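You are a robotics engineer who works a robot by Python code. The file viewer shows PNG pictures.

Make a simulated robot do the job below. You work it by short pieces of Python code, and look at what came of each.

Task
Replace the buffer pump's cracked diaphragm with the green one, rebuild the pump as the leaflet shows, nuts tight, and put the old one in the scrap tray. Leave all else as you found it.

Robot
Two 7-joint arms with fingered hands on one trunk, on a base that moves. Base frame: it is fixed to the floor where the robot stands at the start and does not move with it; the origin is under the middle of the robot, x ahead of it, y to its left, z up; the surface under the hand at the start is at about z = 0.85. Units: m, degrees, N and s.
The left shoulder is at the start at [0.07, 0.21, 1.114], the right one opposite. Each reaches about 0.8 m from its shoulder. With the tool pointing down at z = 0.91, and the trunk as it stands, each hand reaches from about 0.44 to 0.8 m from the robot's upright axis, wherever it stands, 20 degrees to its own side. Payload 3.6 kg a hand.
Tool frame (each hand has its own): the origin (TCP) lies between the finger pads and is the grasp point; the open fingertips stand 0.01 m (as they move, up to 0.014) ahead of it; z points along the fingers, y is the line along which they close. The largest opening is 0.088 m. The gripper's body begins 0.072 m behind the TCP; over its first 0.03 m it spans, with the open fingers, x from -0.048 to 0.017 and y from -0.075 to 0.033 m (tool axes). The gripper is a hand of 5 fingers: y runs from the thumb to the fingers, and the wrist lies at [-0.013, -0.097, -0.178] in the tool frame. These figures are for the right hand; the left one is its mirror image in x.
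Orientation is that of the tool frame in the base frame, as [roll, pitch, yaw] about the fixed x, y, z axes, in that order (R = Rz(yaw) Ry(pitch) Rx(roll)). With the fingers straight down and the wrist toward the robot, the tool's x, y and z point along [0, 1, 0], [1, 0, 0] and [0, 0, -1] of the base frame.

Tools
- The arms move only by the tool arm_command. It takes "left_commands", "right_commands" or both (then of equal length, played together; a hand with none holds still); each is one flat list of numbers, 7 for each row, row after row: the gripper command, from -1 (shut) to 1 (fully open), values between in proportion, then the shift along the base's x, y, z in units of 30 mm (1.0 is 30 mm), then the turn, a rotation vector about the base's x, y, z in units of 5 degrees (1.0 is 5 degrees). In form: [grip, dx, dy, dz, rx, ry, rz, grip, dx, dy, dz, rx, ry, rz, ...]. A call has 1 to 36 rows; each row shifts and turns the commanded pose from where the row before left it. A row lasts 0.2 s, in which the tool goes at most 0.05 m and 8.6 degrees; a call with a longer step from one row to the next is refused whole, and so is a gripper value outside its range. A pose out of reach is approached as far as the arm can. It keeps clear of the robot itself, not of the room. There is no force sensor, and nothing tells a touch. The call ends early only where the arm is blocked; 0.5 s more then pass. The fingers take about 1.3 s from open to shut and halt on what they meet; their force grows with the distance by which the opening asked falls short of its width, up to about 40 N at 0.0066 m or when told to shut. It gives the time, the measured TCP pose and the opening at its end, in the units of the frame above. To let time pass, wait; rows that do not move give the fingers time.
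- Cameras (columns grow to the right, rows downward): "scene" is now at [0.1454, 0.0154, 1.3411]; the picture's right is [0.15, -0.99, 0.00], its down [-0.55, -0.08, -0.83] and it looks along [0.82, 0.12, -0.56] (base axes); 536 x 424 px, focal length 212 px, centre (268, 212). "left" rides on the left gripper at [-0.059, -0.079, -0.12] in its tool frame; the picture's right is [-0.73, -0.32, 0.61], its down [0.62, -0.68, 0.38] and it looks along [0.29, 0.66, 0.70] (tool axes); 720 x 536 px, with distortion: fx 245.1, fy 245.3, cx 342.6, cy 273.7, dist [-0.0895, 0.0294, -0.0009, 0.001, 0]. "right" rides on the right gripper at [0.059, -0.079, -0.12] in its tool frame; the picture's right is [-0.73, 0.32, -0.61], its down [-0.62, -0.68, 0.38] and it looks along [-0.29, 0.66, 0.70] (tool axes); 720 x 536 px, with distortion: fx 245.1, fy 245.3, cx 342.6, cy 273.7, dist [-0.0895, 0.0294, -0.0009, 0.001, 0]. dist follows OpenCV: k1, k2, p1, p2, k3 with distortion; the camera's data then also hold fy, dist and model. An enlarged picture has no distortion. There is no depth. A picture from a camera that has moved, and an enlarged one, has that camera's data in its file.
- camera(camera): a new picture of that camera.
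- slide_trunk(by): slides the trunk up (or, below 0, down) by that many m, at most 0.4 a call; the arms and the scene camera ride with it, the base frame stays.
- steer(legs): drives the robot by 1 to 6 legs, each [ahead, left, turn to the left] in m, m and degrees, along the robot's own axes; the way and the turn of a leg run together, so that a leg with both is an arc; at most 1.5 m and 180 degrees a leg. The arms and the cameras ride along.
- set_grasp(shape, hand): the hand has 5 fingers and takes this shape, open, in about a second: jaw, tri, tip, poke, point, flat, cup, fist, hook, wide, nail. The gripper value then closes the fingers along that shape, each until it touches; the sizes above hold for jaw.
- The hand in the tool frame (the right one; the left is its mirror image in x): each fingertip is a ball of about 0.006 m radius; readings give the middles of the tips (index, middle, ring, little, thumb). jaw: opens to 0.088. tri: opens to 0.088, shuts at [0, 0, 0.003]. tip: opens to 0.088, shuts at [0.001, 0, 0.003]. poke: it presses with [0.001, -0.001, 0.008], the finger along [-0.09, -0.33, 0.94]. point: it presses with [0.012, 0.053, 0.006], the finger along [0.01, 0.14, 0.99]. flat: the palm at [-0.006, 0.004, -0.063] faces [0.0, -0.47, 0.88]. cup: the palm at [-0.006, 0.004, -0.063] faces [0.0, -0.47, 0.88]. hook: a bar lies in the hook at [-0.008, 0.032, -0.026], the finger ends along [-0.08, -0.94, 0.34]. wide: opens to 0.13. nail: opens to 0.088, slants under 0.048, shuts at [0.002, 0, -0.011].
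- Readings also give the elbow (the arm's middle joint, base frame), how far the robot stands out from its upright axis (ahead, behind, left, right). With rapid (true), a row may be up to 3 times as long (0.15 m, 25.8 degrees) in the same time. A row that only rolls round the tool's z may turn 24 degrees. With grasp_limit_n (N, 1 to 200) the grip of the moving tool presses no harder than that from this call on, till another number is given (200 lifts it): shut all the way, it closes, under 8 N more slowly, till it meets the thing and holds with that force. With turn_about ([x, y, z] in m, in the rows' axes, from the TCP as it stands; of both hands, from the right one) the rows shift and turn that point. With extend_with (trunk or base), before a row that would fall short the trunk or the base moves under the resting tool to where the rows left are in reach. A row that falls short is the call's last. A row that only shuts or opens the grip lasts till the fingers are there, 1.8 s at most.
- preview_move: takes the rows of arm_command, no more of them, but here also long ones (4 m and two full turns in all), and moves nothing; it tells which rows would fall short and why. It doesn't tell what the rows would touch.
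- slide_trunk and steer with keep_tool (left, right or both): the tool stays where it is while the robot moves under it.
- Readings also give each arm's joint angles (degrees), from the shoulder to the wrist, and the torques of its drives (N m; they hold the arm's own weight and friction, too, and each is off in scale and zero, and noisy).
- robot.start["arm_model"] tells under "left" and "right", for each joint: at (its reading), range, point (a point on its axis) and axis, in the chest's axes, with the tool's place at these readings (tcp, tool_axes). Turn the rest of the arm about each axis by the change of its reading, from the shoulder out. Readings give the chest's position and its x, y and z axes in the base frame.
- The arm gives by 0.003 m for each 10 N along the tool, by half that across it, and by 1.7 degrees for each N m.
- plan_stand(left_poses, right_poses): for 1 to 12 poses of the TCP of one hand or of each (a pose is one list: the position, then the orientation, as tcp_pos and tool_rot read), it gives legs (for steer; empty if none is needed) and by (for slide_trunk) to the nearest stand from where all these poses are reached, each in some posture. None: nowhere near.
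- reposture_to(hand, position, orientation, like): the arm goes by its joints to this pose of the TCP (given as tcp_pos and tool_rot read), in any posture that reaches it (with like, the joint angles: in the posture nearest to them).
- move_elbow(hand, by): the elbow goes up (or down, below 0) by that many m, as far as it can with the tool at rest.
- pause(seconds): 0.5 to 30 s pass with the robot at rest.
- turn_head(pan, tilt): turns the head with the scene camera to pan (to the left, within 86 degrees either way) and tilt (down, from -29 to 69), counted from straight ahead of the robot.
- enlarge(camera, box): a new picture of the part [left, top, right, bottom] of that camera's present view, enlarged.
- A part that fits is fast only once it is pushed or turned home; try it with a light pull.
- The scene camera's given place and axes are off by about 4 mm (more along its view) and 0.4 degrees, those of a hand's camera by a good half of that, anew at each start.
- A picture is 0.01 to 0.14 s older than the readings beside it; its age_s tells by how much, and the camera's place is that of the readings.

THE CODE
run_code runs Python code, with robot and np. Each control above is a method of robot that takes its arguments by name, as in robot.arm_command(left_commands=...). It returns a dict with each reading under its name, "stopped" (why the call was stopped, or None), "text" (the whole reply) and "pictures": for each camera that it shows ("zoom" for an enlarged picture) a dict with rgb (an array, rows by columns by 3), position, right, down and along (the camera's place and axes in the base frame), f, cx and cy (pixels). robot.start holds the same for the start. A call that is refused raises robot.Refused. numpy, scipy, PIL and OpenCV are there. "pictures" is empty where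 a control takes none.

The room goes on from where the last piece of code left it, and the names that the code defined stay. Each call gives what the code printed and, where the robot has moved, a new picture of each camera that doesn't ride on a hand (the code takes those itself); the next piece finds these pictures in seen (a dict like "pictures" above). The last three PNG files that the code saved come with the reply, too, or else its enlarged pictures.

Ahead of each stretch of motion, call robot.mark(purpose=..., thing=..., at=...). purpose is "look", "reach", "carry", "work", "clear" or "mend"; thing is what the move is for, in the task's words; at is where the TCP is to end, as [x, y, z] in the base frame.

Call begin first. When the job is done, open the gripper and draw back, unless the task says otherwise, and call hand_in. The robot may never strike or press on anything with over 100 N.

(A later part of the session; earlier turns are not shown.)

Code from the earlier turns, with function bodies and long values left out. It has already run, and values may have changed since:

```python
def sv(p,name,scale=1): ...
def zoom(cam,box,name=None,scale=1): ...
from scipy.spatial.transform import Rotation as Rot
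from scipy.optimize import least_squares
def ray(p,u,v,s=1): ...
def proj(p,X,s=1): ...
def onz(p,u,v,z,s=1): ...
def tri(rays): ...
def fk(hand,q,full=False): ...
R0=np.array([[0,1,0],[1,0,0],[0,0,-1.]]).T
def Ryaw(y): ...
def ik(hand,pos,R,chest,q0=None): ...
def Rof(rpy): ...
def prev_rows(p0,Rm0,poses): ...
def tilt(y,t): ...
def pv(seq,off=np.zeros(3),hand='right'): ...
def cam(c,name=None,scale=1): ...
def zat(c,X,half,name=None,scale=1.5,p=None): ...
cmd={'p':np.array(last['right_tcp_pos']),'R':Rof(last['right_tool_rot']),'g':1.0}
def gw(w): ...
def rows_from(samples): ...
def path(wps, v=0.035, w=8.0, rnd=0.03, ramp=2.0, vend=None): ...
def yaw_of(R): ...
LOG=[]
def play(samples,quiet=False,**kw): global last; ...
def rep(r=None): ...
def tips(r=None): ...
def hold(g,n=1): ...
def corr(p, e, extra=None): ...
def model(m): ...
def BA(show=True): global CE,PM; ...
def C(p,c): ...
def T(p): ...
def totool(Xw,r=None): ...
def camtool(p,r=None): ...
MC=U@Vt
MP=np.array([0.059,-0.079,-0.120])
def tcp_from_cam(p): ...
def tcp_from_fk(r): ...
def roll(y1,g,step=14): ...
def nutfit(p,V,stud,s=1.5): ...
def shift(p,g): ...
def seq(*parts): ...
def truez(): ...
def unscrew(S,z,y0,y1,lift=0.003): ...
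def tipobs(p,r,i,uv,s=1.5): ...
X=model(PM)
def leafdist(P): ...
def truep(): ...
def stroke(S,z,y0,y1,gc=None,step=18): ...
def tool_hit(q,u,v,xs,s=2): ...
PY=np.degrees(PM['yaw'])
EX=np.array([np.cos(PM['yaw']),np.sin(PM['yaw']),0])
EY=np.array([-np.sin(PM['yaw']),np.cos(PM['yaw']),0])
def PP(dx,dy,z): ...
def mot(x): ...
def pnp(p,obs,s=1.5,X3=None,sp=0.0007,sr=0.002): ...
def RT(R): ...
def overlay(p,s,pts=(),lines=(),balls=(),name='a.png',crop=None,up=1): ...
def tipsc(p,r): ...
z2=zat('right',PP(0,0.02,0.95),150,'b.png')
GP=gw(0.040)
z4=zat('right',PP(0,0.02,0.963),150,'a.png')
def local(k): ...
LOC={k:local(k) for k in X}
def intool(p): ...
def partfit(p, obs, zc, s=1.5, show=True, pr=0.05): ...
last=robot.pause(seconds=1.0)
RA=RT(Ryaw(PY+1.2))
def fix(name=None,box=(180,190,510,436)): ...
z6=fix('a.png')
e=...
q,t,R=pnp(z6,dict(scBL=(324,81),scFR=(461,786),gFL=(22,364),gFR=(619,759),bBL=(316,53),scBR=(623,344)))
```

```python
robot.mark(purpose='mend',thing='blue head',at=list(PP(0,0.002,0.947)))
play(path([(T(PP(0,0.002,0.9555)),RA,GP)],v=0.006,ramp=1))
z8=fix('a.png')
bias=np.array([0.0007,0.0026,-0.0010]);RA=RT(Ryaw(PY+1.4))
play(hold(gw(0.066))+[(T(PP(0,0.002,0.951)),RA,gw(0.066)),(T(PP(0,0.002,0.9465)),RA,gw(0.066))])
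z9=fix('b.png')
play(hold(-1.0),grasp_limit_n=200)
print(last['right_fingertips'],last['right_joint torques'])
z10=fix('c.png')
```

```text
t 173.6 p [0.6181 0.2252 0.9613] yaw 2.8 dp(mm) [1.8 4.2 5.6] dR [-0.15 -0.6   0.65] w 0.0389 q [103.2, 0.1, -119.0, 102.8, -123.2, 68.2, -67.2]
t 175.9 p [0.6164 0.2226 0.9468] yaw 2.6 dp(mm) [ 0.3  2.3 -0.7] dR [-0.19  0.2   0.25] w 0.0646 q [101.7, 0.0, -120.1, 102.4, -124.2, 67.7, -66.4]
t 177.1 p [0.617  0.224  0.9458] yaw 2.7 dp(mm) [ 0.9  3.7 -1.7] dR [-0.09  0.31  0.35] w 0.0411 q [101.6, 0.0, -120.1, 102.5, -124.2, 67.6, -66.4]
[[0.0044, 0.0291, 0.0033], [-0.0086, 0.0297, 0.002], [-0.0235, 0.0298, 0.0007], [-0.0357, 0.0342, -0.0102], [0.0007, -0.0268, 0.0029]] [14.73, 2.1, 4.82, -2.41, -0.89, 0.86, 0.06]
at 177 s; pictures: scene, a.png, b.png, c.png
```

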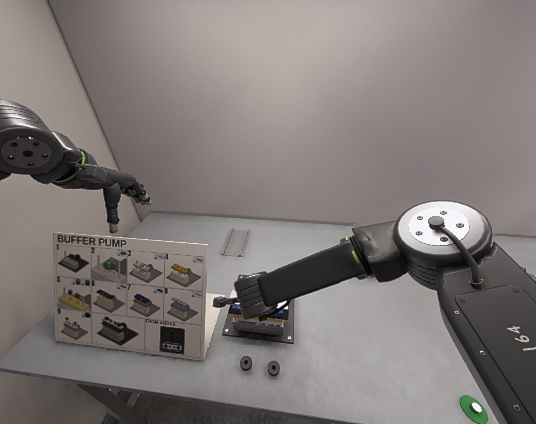

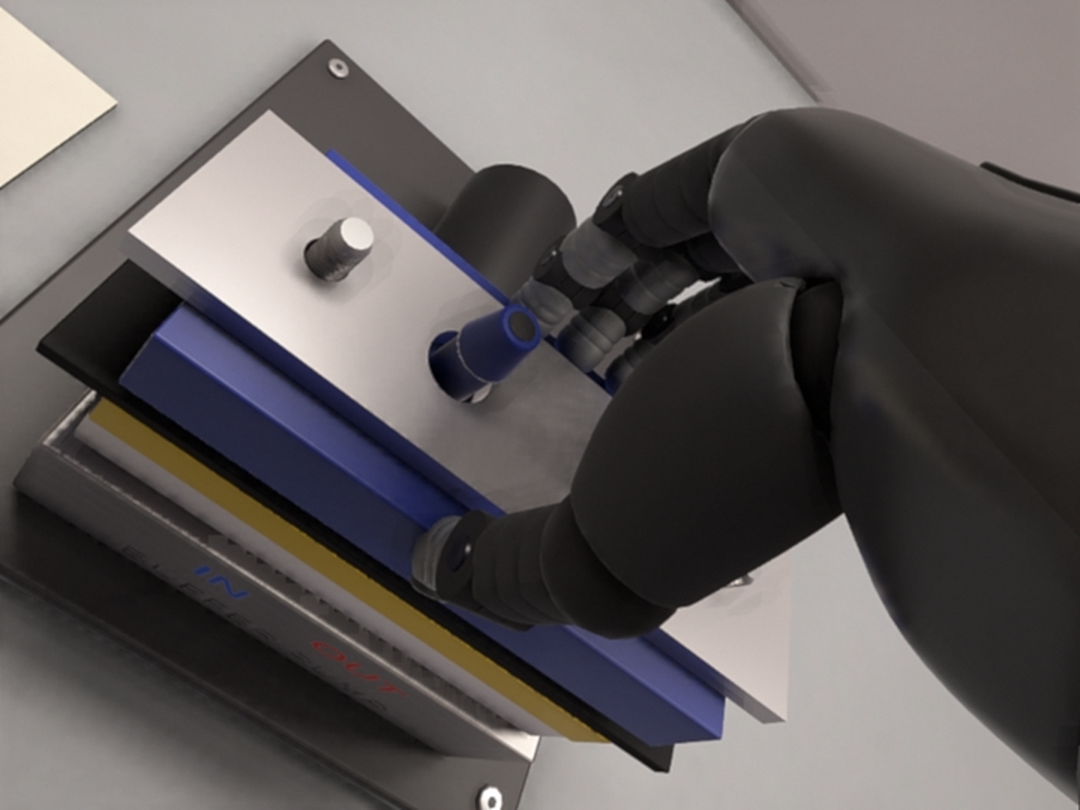

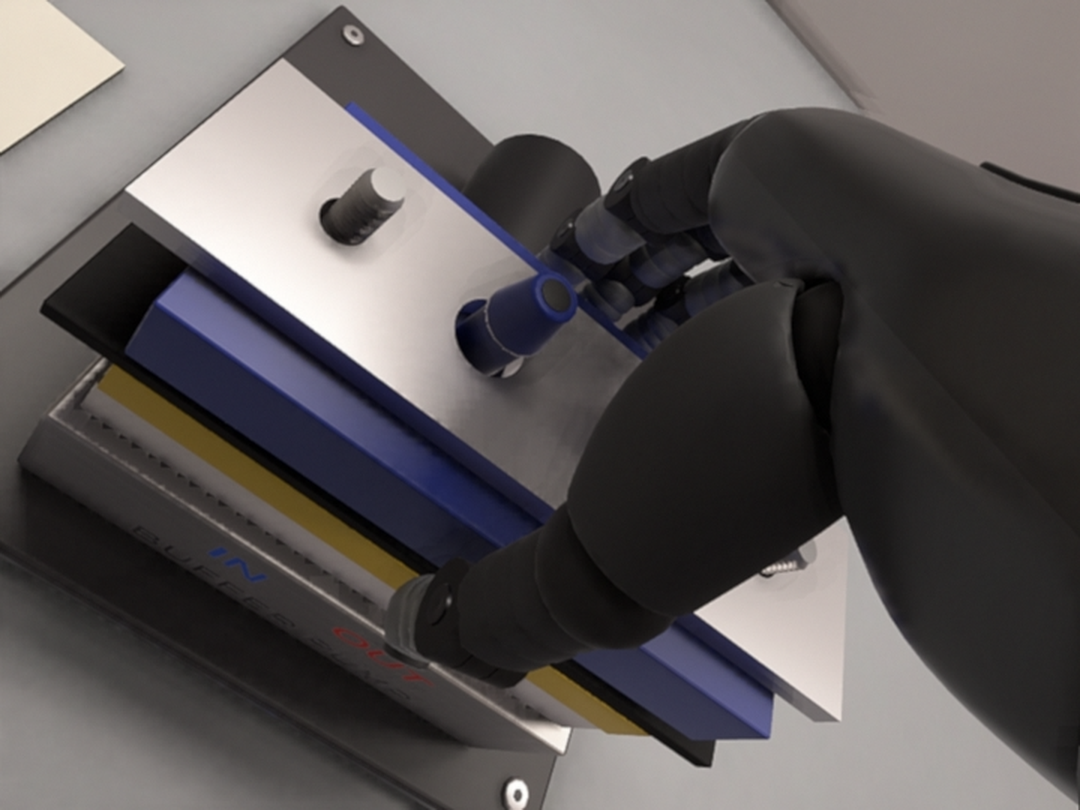

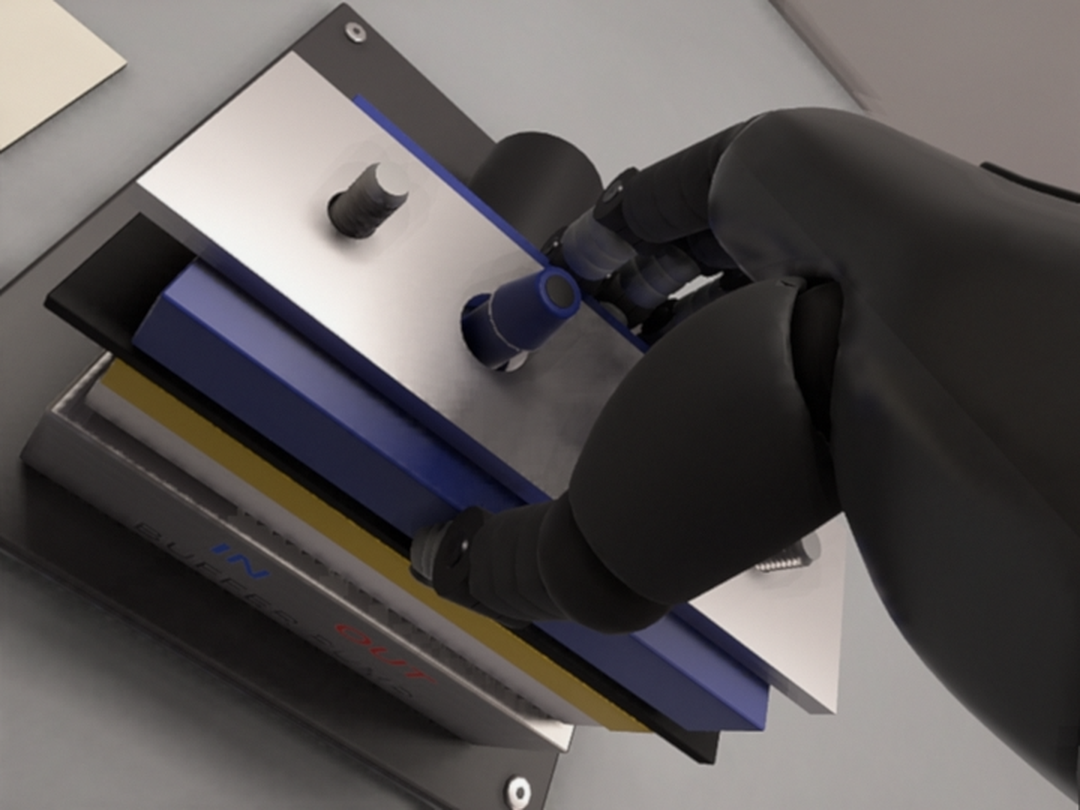

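```python
e0=partfit(z10,dict(stBL=(294,50),stFL=(138,181),blFL=(163,292),blBL=(359,95),barbL=(559,290),stFR=(836,712),blbFL=(131,342),blFR=(765,729)),0.945)
q,t,R=pnp(z10,dict(scBL=(356,31),scFR=(518,792),studL=(393,180),bBL=(346,3),hFL=(49,410)))
print('part centre',t+(R@R0.T)@e0[:3]-PP(0,0,0.945),'yaw',yaw_of(R)+np.degrees(e0[5])-PY)
robot.mark(purpose='carry',thing='blue head and steel plate',at=[0.72,0.03,0.866])
play(path([(T(PP(0,0.002,0.9585)),RA,-1.0)],v=0.006,ramp=1))
print(last['right_fingertips'],last['right_joint torques'],(truep()-cmd['p'])*1000)
z11=fix('a.png')
```

```text
in hand mm [ 1.4337 -2.0089  0.8838] deg [-1.5171  0.534  -1.4236] rms 0.9004081823134624
pnp rms px 0.9 corr [ 0.0089  0.2476  0.2747 -2.7711  0.0118  0.6456] tcp [0.6156 0.2226 0.947 ] -cmd [-0.4723  2.3867 -0.5109] rot [-0.284   0.2043  0.2913]
part centre [ 0.0003 -0.0002  0.0029] yaw -0.11279382334410659
t 178.4 p [0.6158 0.2241 0.9563] yaw 2.9 dp(mm) [-0.3  3.8 -3.2] dR [0.1  0.42 0.55] w 0.0307 q [102.7, 0.5, -119.2, 103.2, -123.1, 67.8, -67.0]
[[0.004, 0.0248, 0.0042], [-0.0098, 0.0291, 0.0039], [-0.0232, 0.0289, 0.0009], [-0.0357, 0.0294, -0.0106], [0.0013, -0.0281, 0.0029]] [16.62, 3.02, 5.79, -1.77, -0.86, 1.12, -0.11] [-0.0918  3.8989 -3.3735]
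at 178 s; pictures: scene, a.png
```

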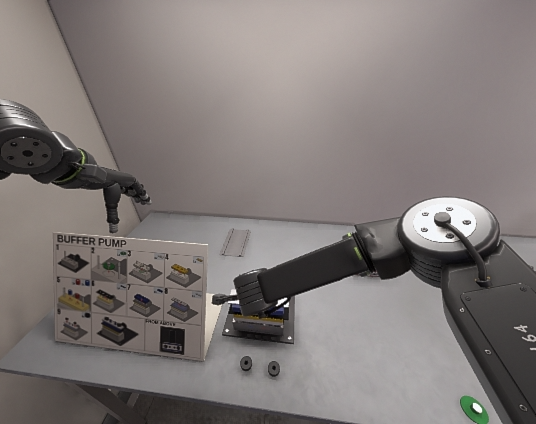

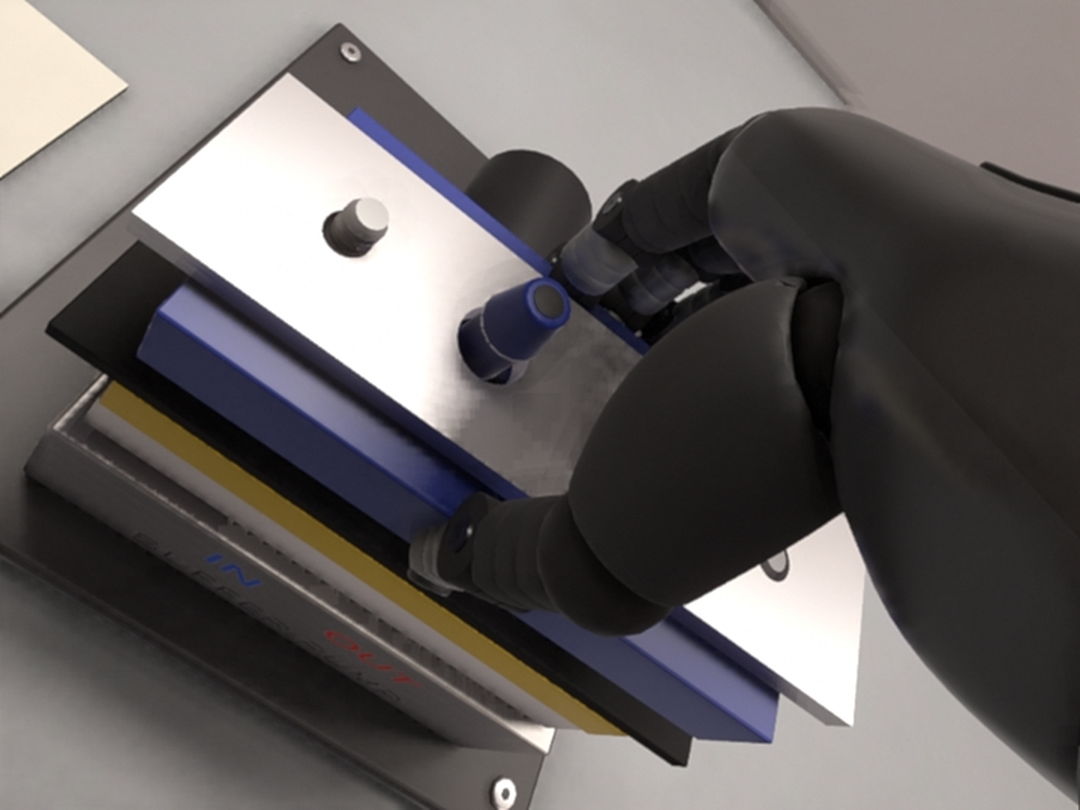

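```python
e1=partfit(z11,dict(stBL=(289,72),stFL=(131,211),blFL=(158,310),blBL=(359,107),barbL=(548,301),stFR=(853,724),blbFL=(137,356),blFR=(772,742)),0.945)
q,t,R=pnp(z11,dict(scBL=(350,52),scFR=(504,793),studL=(371,215),bBL=(340,22),hFL=(46,427)))
print('part centre',t+(R@R0.T)@e1[:3]-PP(0,0,0.945),'yaw',yaw_of(R)+np.degrees(e1[5])-PY)
zt=zat('left',PP(0,0,0.96),90,'b.png')
zt=zat('scene',PP(0,0,0.95),40,'c.png',2)
print(last['time'])
```

```text
in hand mm [ 1.033  -3.7281  0.4477] deg [-5.1002 -2.7016 -1.9719] rms 1.8138126705423168
pnp rms px 1.3 corr [ 0.2952  0.1272 -0.1635 -1.7936  0.0505 -0.0652] tcp [0.6159 0.2241 0.9567] -cmd [-0.2244  3.8166 -2.8497] rot [-0.0617  0.2648  0.491 ]
part centre [ 0.0002 -0.0005  0.0121] yaw -0.4610281253149682
178.4
at 178 s; pictures: b.png, c.png
```

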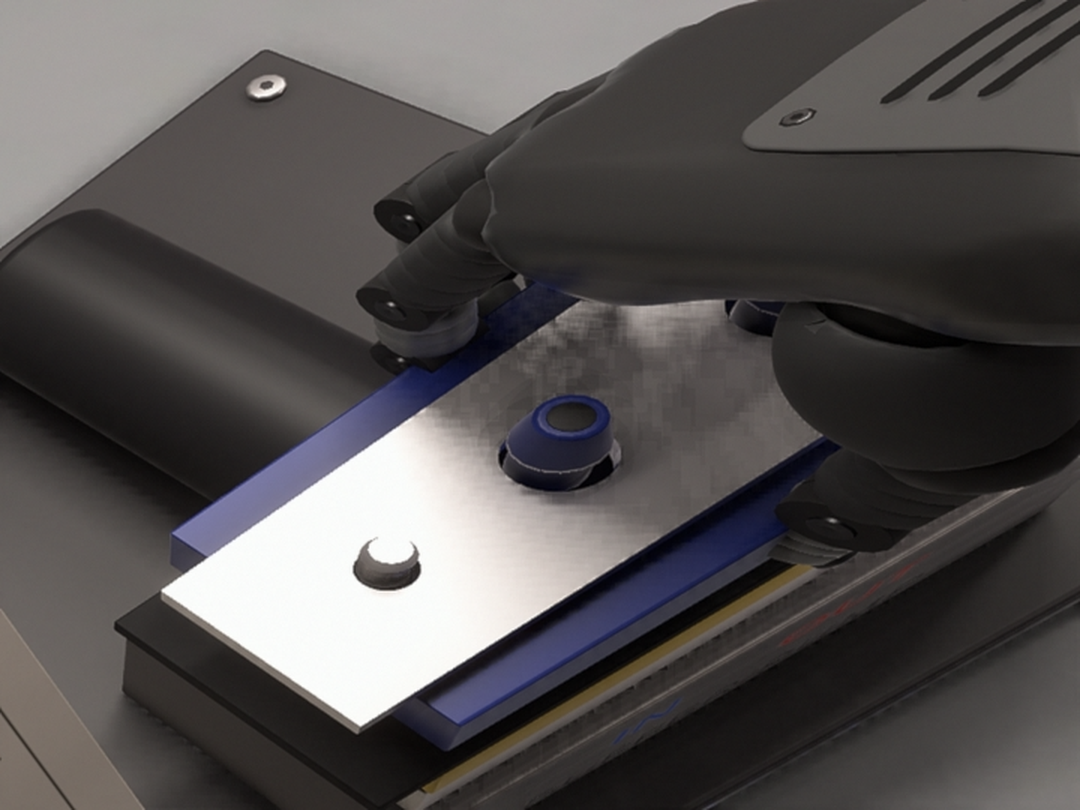

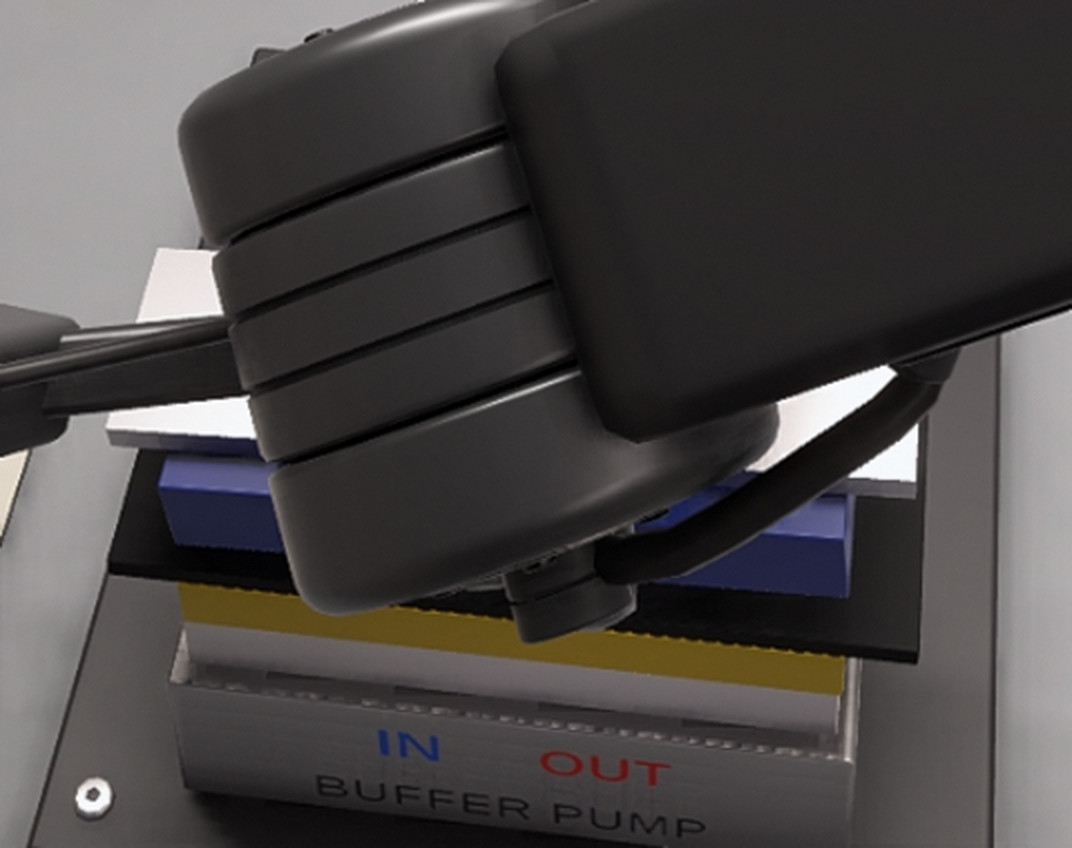

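```python
def grasp_target(e,centre,yaw=None):
    # hand pose (true) that puts the held part level at centre
    Rp=Rot.from_euler('z',PY if yaw is None else yaw,degrees=True).as_matrix()
    Rh=Rp@Rot.from_rotvec(e[3:]).as_matrix().T
    return np.array(centre)-Rh@e[:3],Rh@R0
bias=np.array([0.0002,0.0026,-0.0016]);RB=Rot.from_rotvec(np.radians([-0.2,0.2,0.38])).as_matrix()
p,R=grasp_target(e1,PP(0,0,0.961));print(p,T(p)-cmd['p'])
play(path([(T(p),RT(R),-1.0)],v=0.004,w=2,ramp=1))
print(last['right_fingertips'],last['right_joint torques'],(truep()-cmd['p'])*1000)
z12=fix('a.png')
```

```text
[0.6156 0.2245 0.9609] [-0.0007  0.0017  0.003 ]
t 179.7 p [0.6159 0.2237 0.9605] yaw 3.1 dp(mm) [ 0.5  1.8 -2. ] dR [ 0.28 -0.29  0.05] w 0.0288 q [102.1, 4.2, -117.9, 104.8, -124.1, 64.0, -66.4]
[[0.0051, 0.0243, 0.0033], [-0.0098, 0.0291, 0.0039], [-0.0215, 0.0288, 0.0006], [-0.0359, 0.0291, -0.0109], [0.0015, -0.0275, 0.0032]] [14.19, -0.8, 7.89, -0.77, -0.91, -0.79, 0.0] [ 0.8953  0.8425 -1.6361]
at 180 s; pictures: scene, a.png
```

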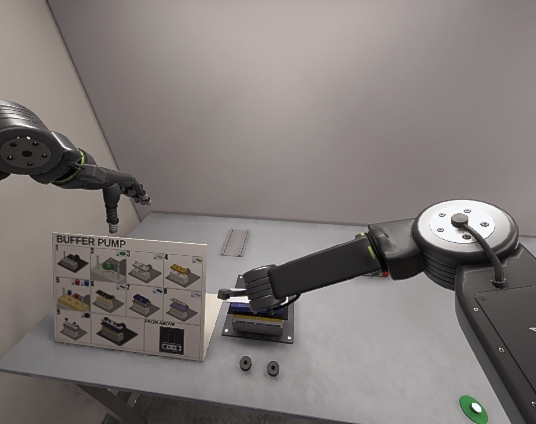

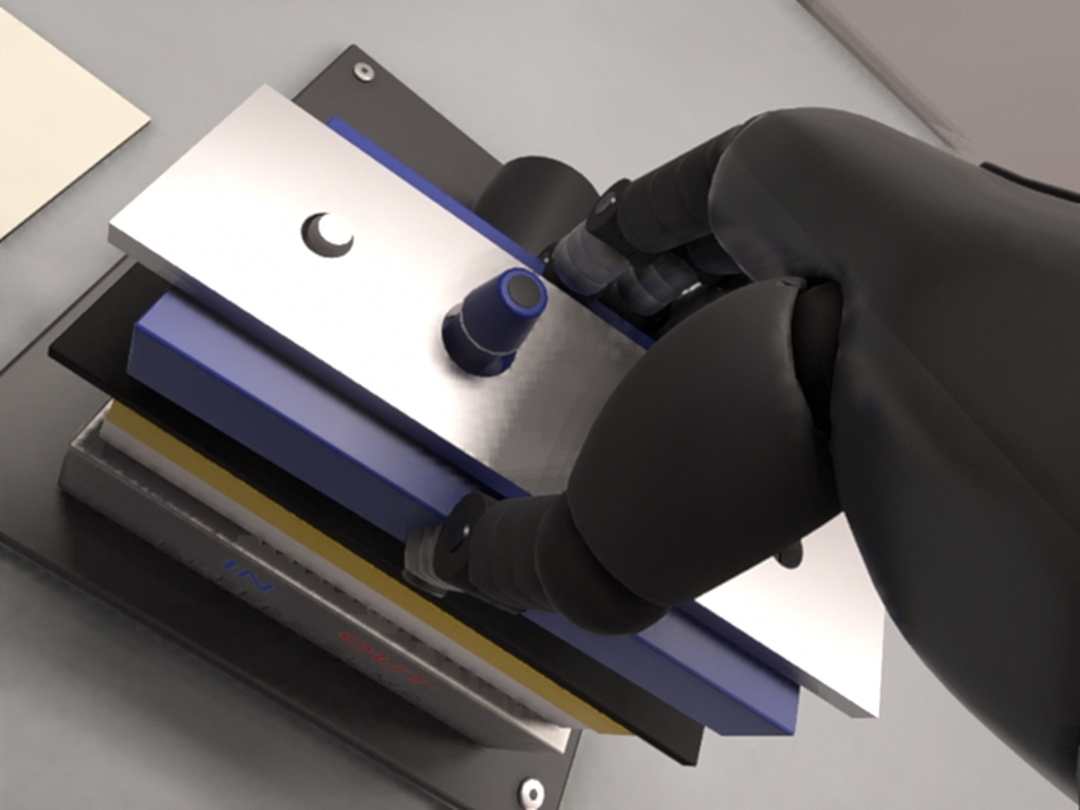

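```python
def world(e,t,R,zc):
    Rh=R@R0.T;Rp=Rot.from_euler('z',-PY,degrees=True).as_matrix()
    print('part off mm',(Rp@(t+Rh@e[:3]-PP(0,0,zc)))*1000,'deg',np.degrees(Rot.from_matrix(Rp@Rh@Rot.from_rotvec(e[3:]).as_matrix()).as_rotvec()))
e2=partfit(z12,dict(stBL=(267,84),stFL=(109,220),blFL=(134,324),blBL=(335,117),barbL=(524,290),stFR=(878,716),blbFL=(127,372),blFR=(794,734)),0.945,pr=0.3)
q,t,R=pnp(z12,dict(scBL=(364,72),scFR=(532,793),studL=(336,229),bBL=(354,44),hFL=(68,446)))
world(e2,t,R,0.945)
zt=zat('left',PP(0,0,0.96),90,'b.png')
zt=zat('scene',PP(0,0,0.95),40,'c.png',2)
```

```text
in hand mm [ 0.2561 -2.2086  1.3791] deg [-9.6695 -1.6631 -1.3196] rms 1.7029002656307486
pnp rms px 0.7 corr [-0.8025  0.4051  0.2918 -0.604   0.5359 -0.3934] tcp [0.616  0.2231 0.9608] -cmd [ 0.637   1.1335 -1.7131] rot [ 0.0927 -0.2749 -0.0352]
part off mm [-0.403  -0.0825 16.977 ] deg [-4.2862  0.4578  0.3699]
at 180 s; pictures: b.png, c.png
```

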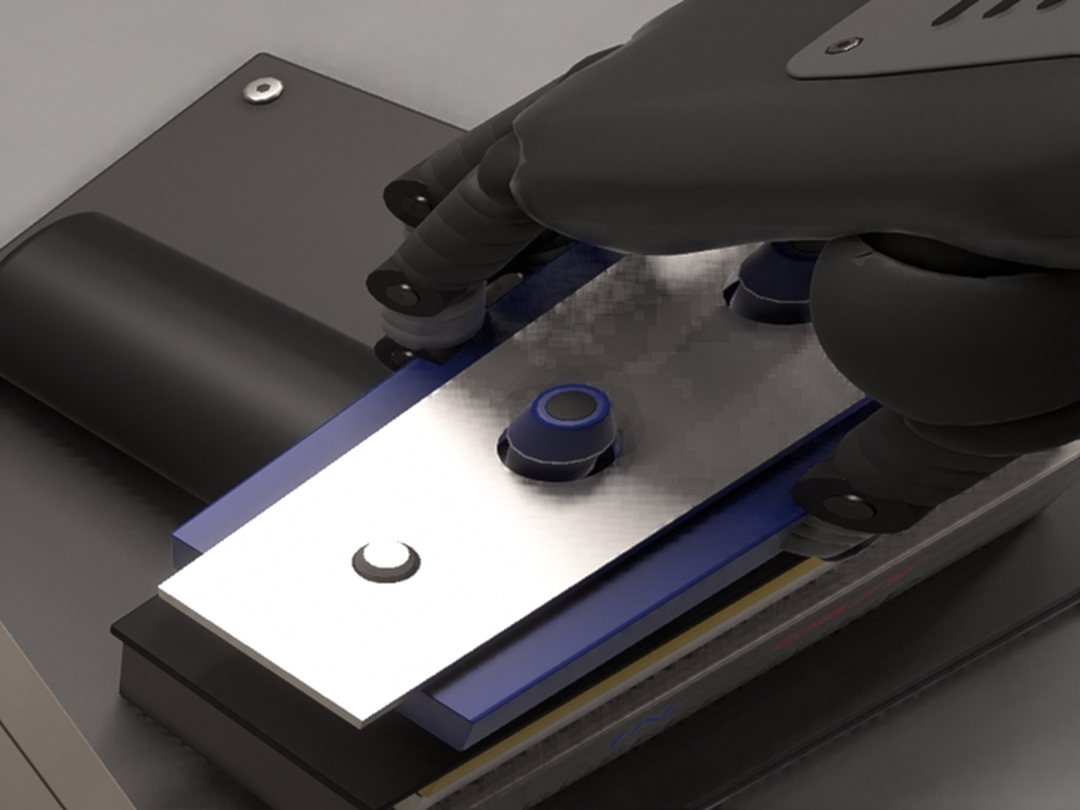

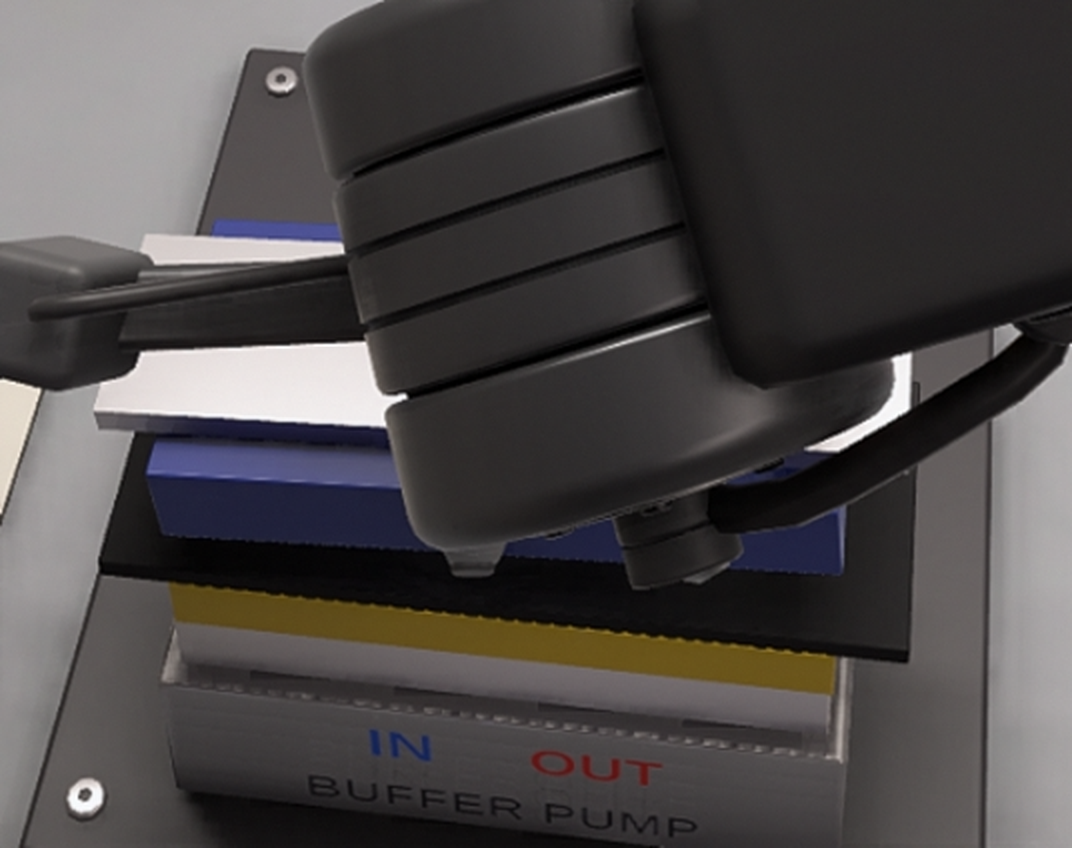

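```python
bias=np.array([0.0006,0.0022,-0.0016]);RB=Rot.from_rotvec(np.radians([-0.15,0.1,0.3])).as_matrix()
p,R=grasp_target(e2,PP(0,0,0.965));print(p,T(p)-cmd['p'])
play(hold(-1.0)+path([(T(p),RT(R),-1.0)],v=0.004,w=2,ramp=1),grasp_limit_n=28)
print(last['right_fingertips'],last['right_joint torques'],(truep()-cmd['p'])*1000)
z13=fix('a.png')
```

```text
[0.6164 0.2232 0.964 ] [ 0.0005 -0.0009  0.0031]
t 181.3 p [0.6169 0.2209 0.9631] yaw 2.9 dp(mm) [ 1.1 -0.1 -2.5] dR [ 0.27 -0.14  0.43] w 0.0245 q [101.3, 7.2, -117.4, 107.4, -128.3, 62.1, -62.9]
[[0.0073, 0.0233, 0.0036], [-0.0102, 0.0238, 0.004], [-0.0225, 0.0277, 0.0003], [-0.0357, 0.0279, -0.0111], [0.0019, -0.0289, 0.0029]] [14.16, -1.46, 8.15, -0.75, -1.13, -1.31, 0.01] [ 0.8527 -0.5466 -1.5985]
at 181 s; pictures: scene, a.png
```

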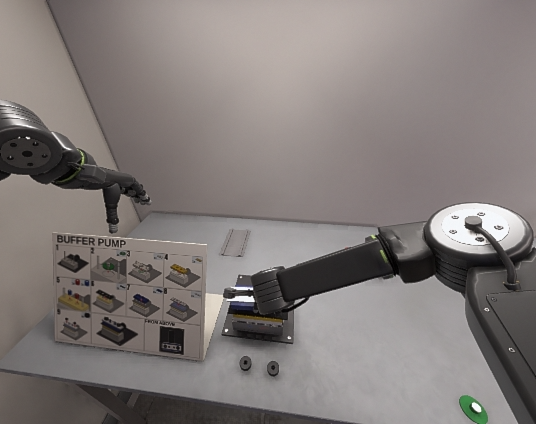

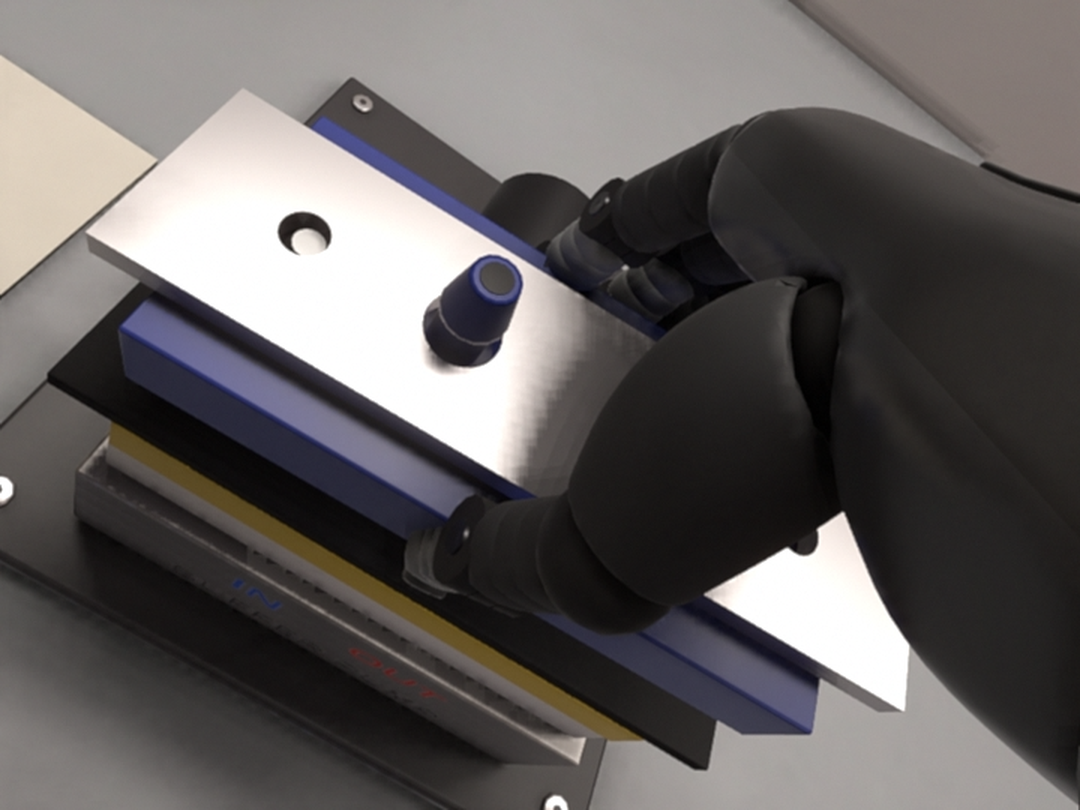

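```python
e3=partfit(z13,dict(stBL=(244,88),stFL=(86,232),blFL=(121,327),blBL=(324,117),barbL=(497,278),stFR=(905,709),blbFL=(124,374),blFR=(810,732)),0.945,pr=0.3)
q,t,R=pnp(z13,dict(scBL=(362,103),bBL=(353,77),hFL=(76,471),gFL=(47,375),gFR=(706,769)))
world(e3,t,R,0.945)
def tips_in_part(e):
    tp=np.array(last['right_fingertips'])@R0.T
    return np.round((tp-e[:3])@Rot.from_rotvec(e[3:]).as_matrix()*1000,1)
print(tips_in_part(e3))
zt=zat('left',PP(0,0,0.96),90,'b.png')
zt=zat('scene',PP(0,0,0.95),40,'c.png',2)
```

```text
in hand mm [0.2589 0.052  3.7908] deg [-15.0134  -4.5056  -1.2325] rms 1.9466759589294984
pnp rms px 1.4 corr [-0.3897  2.0632  0.3718  1.9406  0.4493  0.0124] tcp [0.6172 0.2218 0.964 ] -cmd [ 1.3527  0.8003 -1.6119] rot [ 0.1211 -0.1207  0.3103]
part off mm [ 0.7363  0.3897 22.7435] deg [-5.0456 -3.1255 -0.087 ]
[[ 22.3   9.6  -7. ]
 [ 22.9  -7.1 -11.9]
 [ 27.3 -19.9 -11.8]
 [ 28.5 -35.5  -4.3]
 [-29.6   2.6  -3.8]]
at 181 s; pictures: b.png, c.png
```

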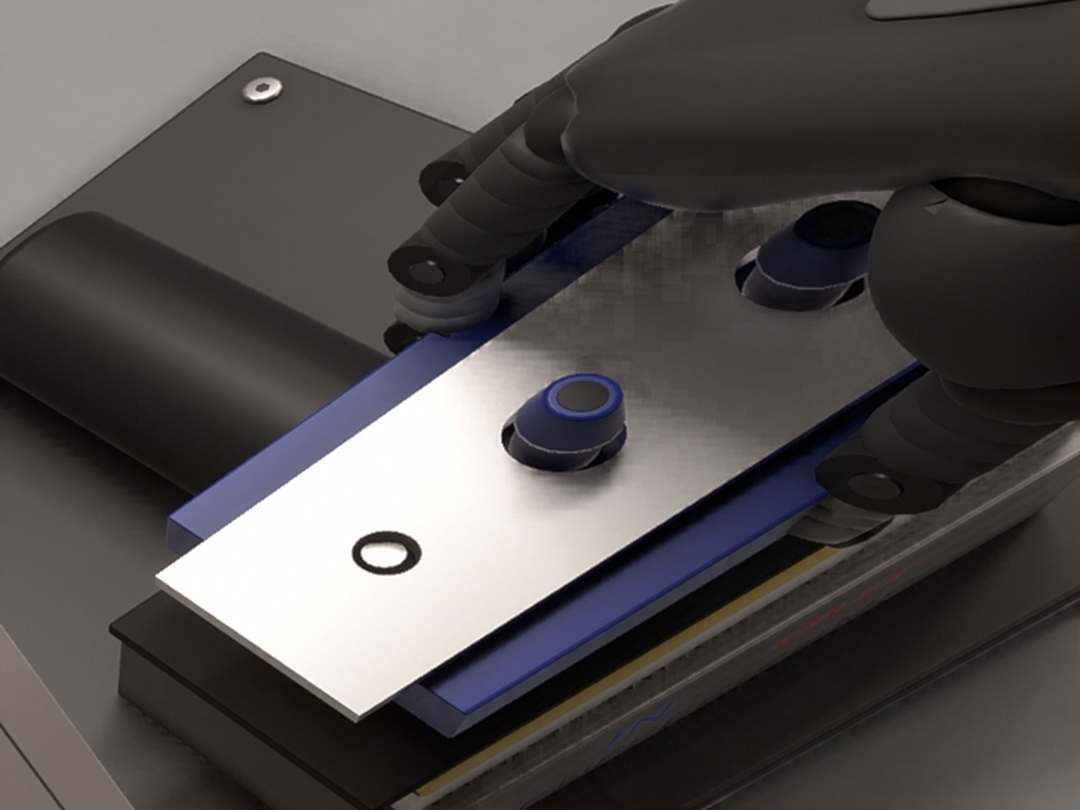

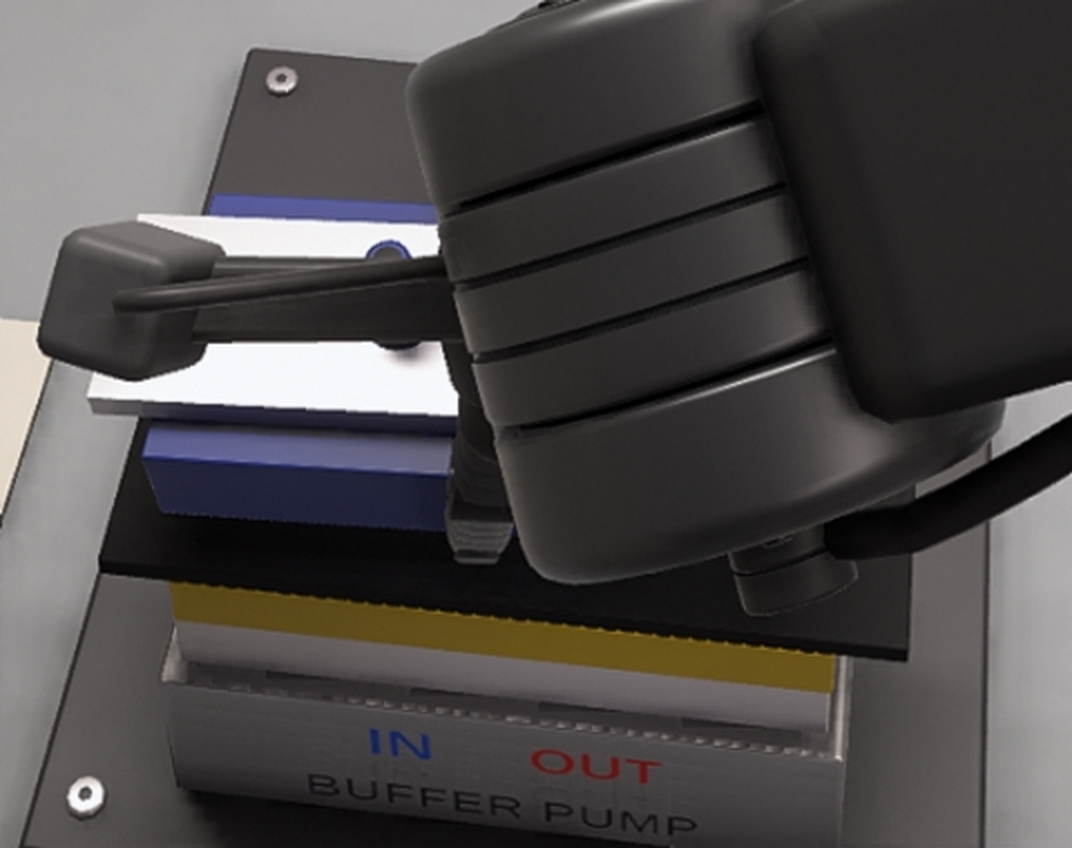

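```python
robot.mark(purpose='mend',thing='blue head',at=list(PP(0,0.005,0.946)))
R1=RT(Rot.from_rotvec(np.radians([7,2,0])).as_matrix()@Ryaw(PY+1.3))
play(path([(cmd['p']+[0,-0.001,-0.014],R1,-1.0)],v=0.006,w=2,ramp=1))
play(hold(gw(0.066)))
z14=fix('a.png')
zt=zat('scene',PP(0,0,0.95),40,'b.png',2)
```

```text
t 182.8 p [0.6167 0.2237 0.952 ] yaw 3.0 dp(mm) [0.9 3.7 0.4] dR [ 1.39 -0.41  0.5 ] w 0.0241 q [100.1, 5.8, -118.6, 105.8, -129.3, 62.4, -62.9]
t 184.6 p [0.6175 0.223  0.9497] yaw 2.8 dp(mm) [ 1.7  3.  -1.9] dR [-0.02 -0.18  0.34] w 0.0643 q [100.3, 5.0, -118.7, 105.1, -127.8, 63.2, -63.9]
at 185 s; pictures: scene, a.png, b.png
```

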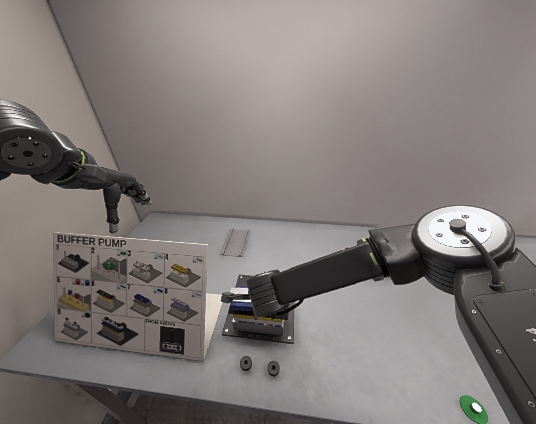

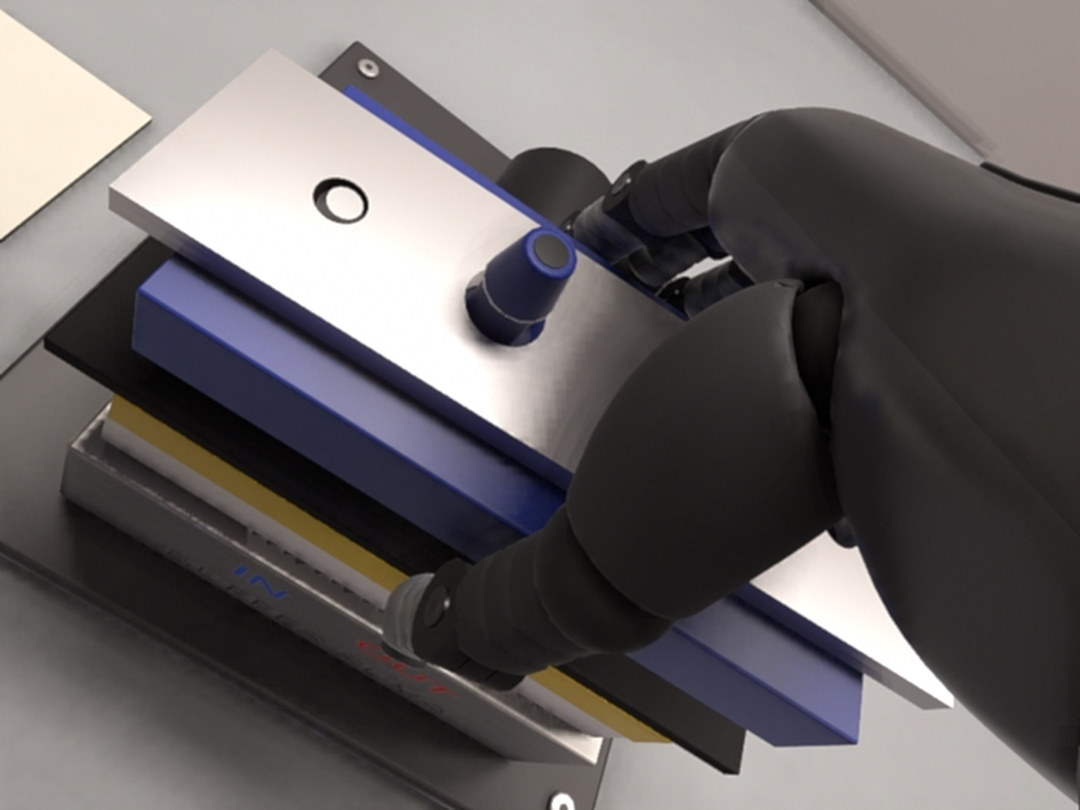

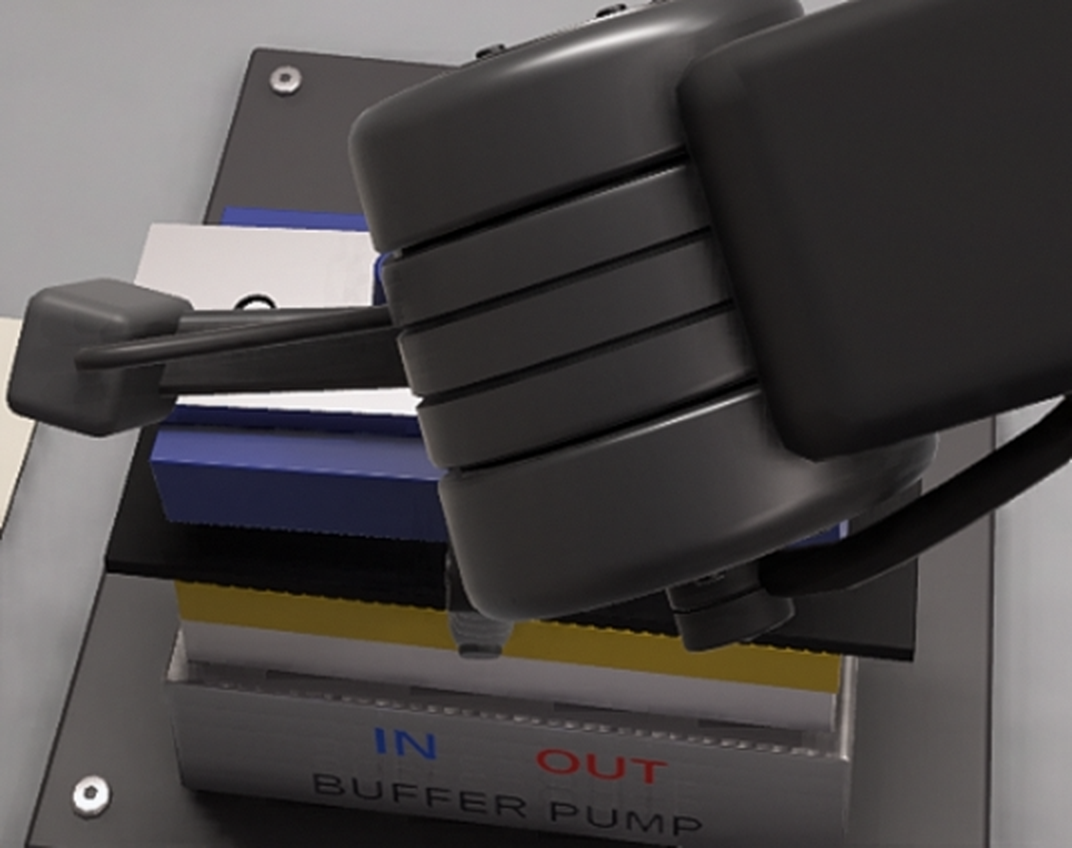

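```python
e4=partfit(z14,dict(stBL=(273,48),stFL=(109,185),blFL=(137,290),blBL=(349,86),barbL=(551,250),blbFL=(132,345),blFR=(857,743),stFR=(953,706)),0.945,pr=0.3)
q,t,R=pnp(z14,dict(scBL=(368,68),bBL=(357,41),hFL=(67,446),gFL=(44,341),gFR=(738,773),studL=(345,203)))
world(e4,t,R,0.945);print(tips_in_part(e4))
e8=partfit(z8,dict(stBL=(269,110),stFL=(129,232),blFL=(155,334),blBL=(331,149),barbL=(521,324),blbFL=(119,381),blFR=(721,738),stFR=(786,720)),0.945,pr=0.3)
r8=[r for r in LOG if abs(r['time']-173.6)<0.05][0]
print(np.round((np.array(r8['right_fingertips'])@R0.T-e8[:3])@Rot.from_rotvec(e8[3:]).as_matrix()*1000,1))
q,t,R=pnp(z8,dict(scBL=(339,68),bBL=(329,40),hFL=(42,441),gFL=(36,346),gFR=(669,771),studL=(355,235)));world(e8,t,R,0.945)
def wrench(r,ref):
    t,Rt,pts,ax=fk('right',r['right_joint angles'],True)
    J=np.array([np.r_[np.cross(a,t-p_),a] for p_,a in zip(pts,ax)])
    d=np.array(r['right_joint torques'])-np.array(ref['right_joint torques']);W=1/np.array([.6,.6,.5,.4,.1,.1,.05])
    A=np.vstack([J*W[:,None],np.c_[np.zeros((3,3)),np.eye(3)/0.15]]);return np.linalg.lstsq(A,np.r_[d*W,0,0,0],rcond=None)[0]
ref=[r for r in LOG if abs(r['time']-166.2)<0.05][0]
for r in LOG:
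    if r['time']>160: print(r['time'],np.round(wrench(r,ref),2),r['right_grip_width'])
```

```text
in hand mm [-0.1662 -0.0581 13.3988] deg [-12.2909  -1.4162  -1.8155] rms 3.5939600327676757
pnp rms px 1.7 corr [ 0.2429 -0.0223  0.0421  0.0381 -1.0624 -0.1327] tcp [0.6177 0.223  0.9497] -cmd [ 1.8524  2.9079 -1.9601] rot [-0.1807 -0.2762  0.1885]
part off mm [ 1.0749  0.3841 17.9504] deg [-5.2733 -0.0627 -0.5459]
[[ 38.6   9.4 -15.2]
 [ 39.5  -3.7 -17.7]
 [ 40.4 -17.3 -18.1]
 [ 42.3 -33.1  -9.9]
 [-40.4   1.3 -14.6]]
in hand mm [ -0.3135  -4.4141 -13.4732] deg [-1.36    5.0339 -1.576 ] rms 1.1571768363616732
[[ 25.7  10.6  13.2]
 [ 28.8  -5.   12.9]
 [ 28.  -18.2  14.9]
 [ 29.4 -31.   25.7]
 [-29.6   4.2   7.7]]
pnp rms px 2.7 corr [ 0.8355  0.4162 -0.9044  2.1645  0.269  -0.4643] tcp [0.6174 0.225  0.9619] -cmd [ 1.535   4.9235 10.2484] rot [-6.8329 -2.503   0.3828]
part off mm [ 0.5742 -0.2454  3.3698] deg [-1.1141  4.3969 -0.1356]
160.9 [-0.31 -0.17  0.55  0.04 -0.04 -0.07] 0.0692
162.6 [-0.8  -0.66  0.57  0.03  0.01 -0.09] 0.0466
164.0 [-0.4   0.86  4.05  0.01  0.06 -0.01] 0.0488
166.2 [0. 0. 0. 0. 0. 0.] 0.0672
167.7 [-0.43 -1.13 -0.25  0.07  0.06 -0.09] 0.0408
169.1 [-1.38 -2.56  5.77  0.1   0.05 -0.09] 0.042
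172.0 [-1.41 -2.08  4.59  0.07  0.1  -0.05] 0.0446
173.6 [  0.19  -1.04 -14.85   0.1    0.16  -0.11] 0.0389
175.9 [-0.64 -0.6   0.8   0.1  -0.02 -0.03] 0.0646
177.1 [ 1.7  -2.09  4.01  0.06 -0.02 -0.16] 0.0411
178.4 [-1.11 -4.76 10.19  0.06  0.02 -0.03] 0.0307
179.7 [-2.08  4.25  5.42 -0.03  0.02  0.05] 0.0288
181.3 [-1.15  7.03  3.98 -0.03  0.03  0.12] 0.0245
182.8 [ 0.78  0.66 -0.01 -0.14 -0.02  0.08] 0.0241
184.6 [-2.16 -1.17  3.38  0.02 -0.02 -0.07] 0.0643
at 185 s; pictures: none, as the robot has not moved
```

```python
bias=np.array([0.0012,0.0027,-0.0015]);RB=Rot.from_rotvec(np.radians([-0.2,0.0,0.3])).as_matrix()
eg=np.r_[0,-0.0065,0.0105,np.radians([-5,0,-1.2])]
Rpart=Rot.from_euler('z',PY,degrees=True).as_matrix()@Rot.from_rotvec(np.radians([-5.2,0,-0.3])).as_matrix()
Rh=Rpart@Rot.from_rotvec(eg[3:]).as_matrix().T;p=PP(0.0006,0.0003,0.963)-Rh@eg[:3];print(p)
play(path([(T(p),RT(Rh@R0),gw(0.064))],v=0.004,w=3,ramp=1))
GP=gw(0.040)
play(hold(GP),grasp_limit_n=40)
print(last['right_fingertips'],np.round(wrench(last,ref),2))
z15=fix('a.png')
```

```text
[0.6172 0.2276 0.9525]
t 185.9 p [0.6161 0.2275 0.9521] yaw 2.1 dp(mm) [ 0.1  2.6 -1.9] dR [0.09 0.17 0.17] w 0.0626 q [101.8, -0.5, -119.0, 101.9, -123.2, 68.7, -66.7]
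t 187.4 p [0.6166 0.2273 0.9523] yaw 2.2 dp(mm) [ 0.6  2.4 -1.7] dR [0.19 0.17 0.27] w 0.0375 q [101.9, -0.5, -119.0, 102.0, -123.3, 68.7, -66.8]
[[0.0055, 0.0298, 0.0028], [-0.0104, 0.0315, 0.0029], [-0.0227, 0.0306, -0.0001], [-0.0359, 0.0253, -0.0099], [-0.0009, -0.0279, 0.003]] [ 1.7   0.16 -1.16  0.07  0.04 -0.08]
at 187 s; pictures: scene, a.png
```

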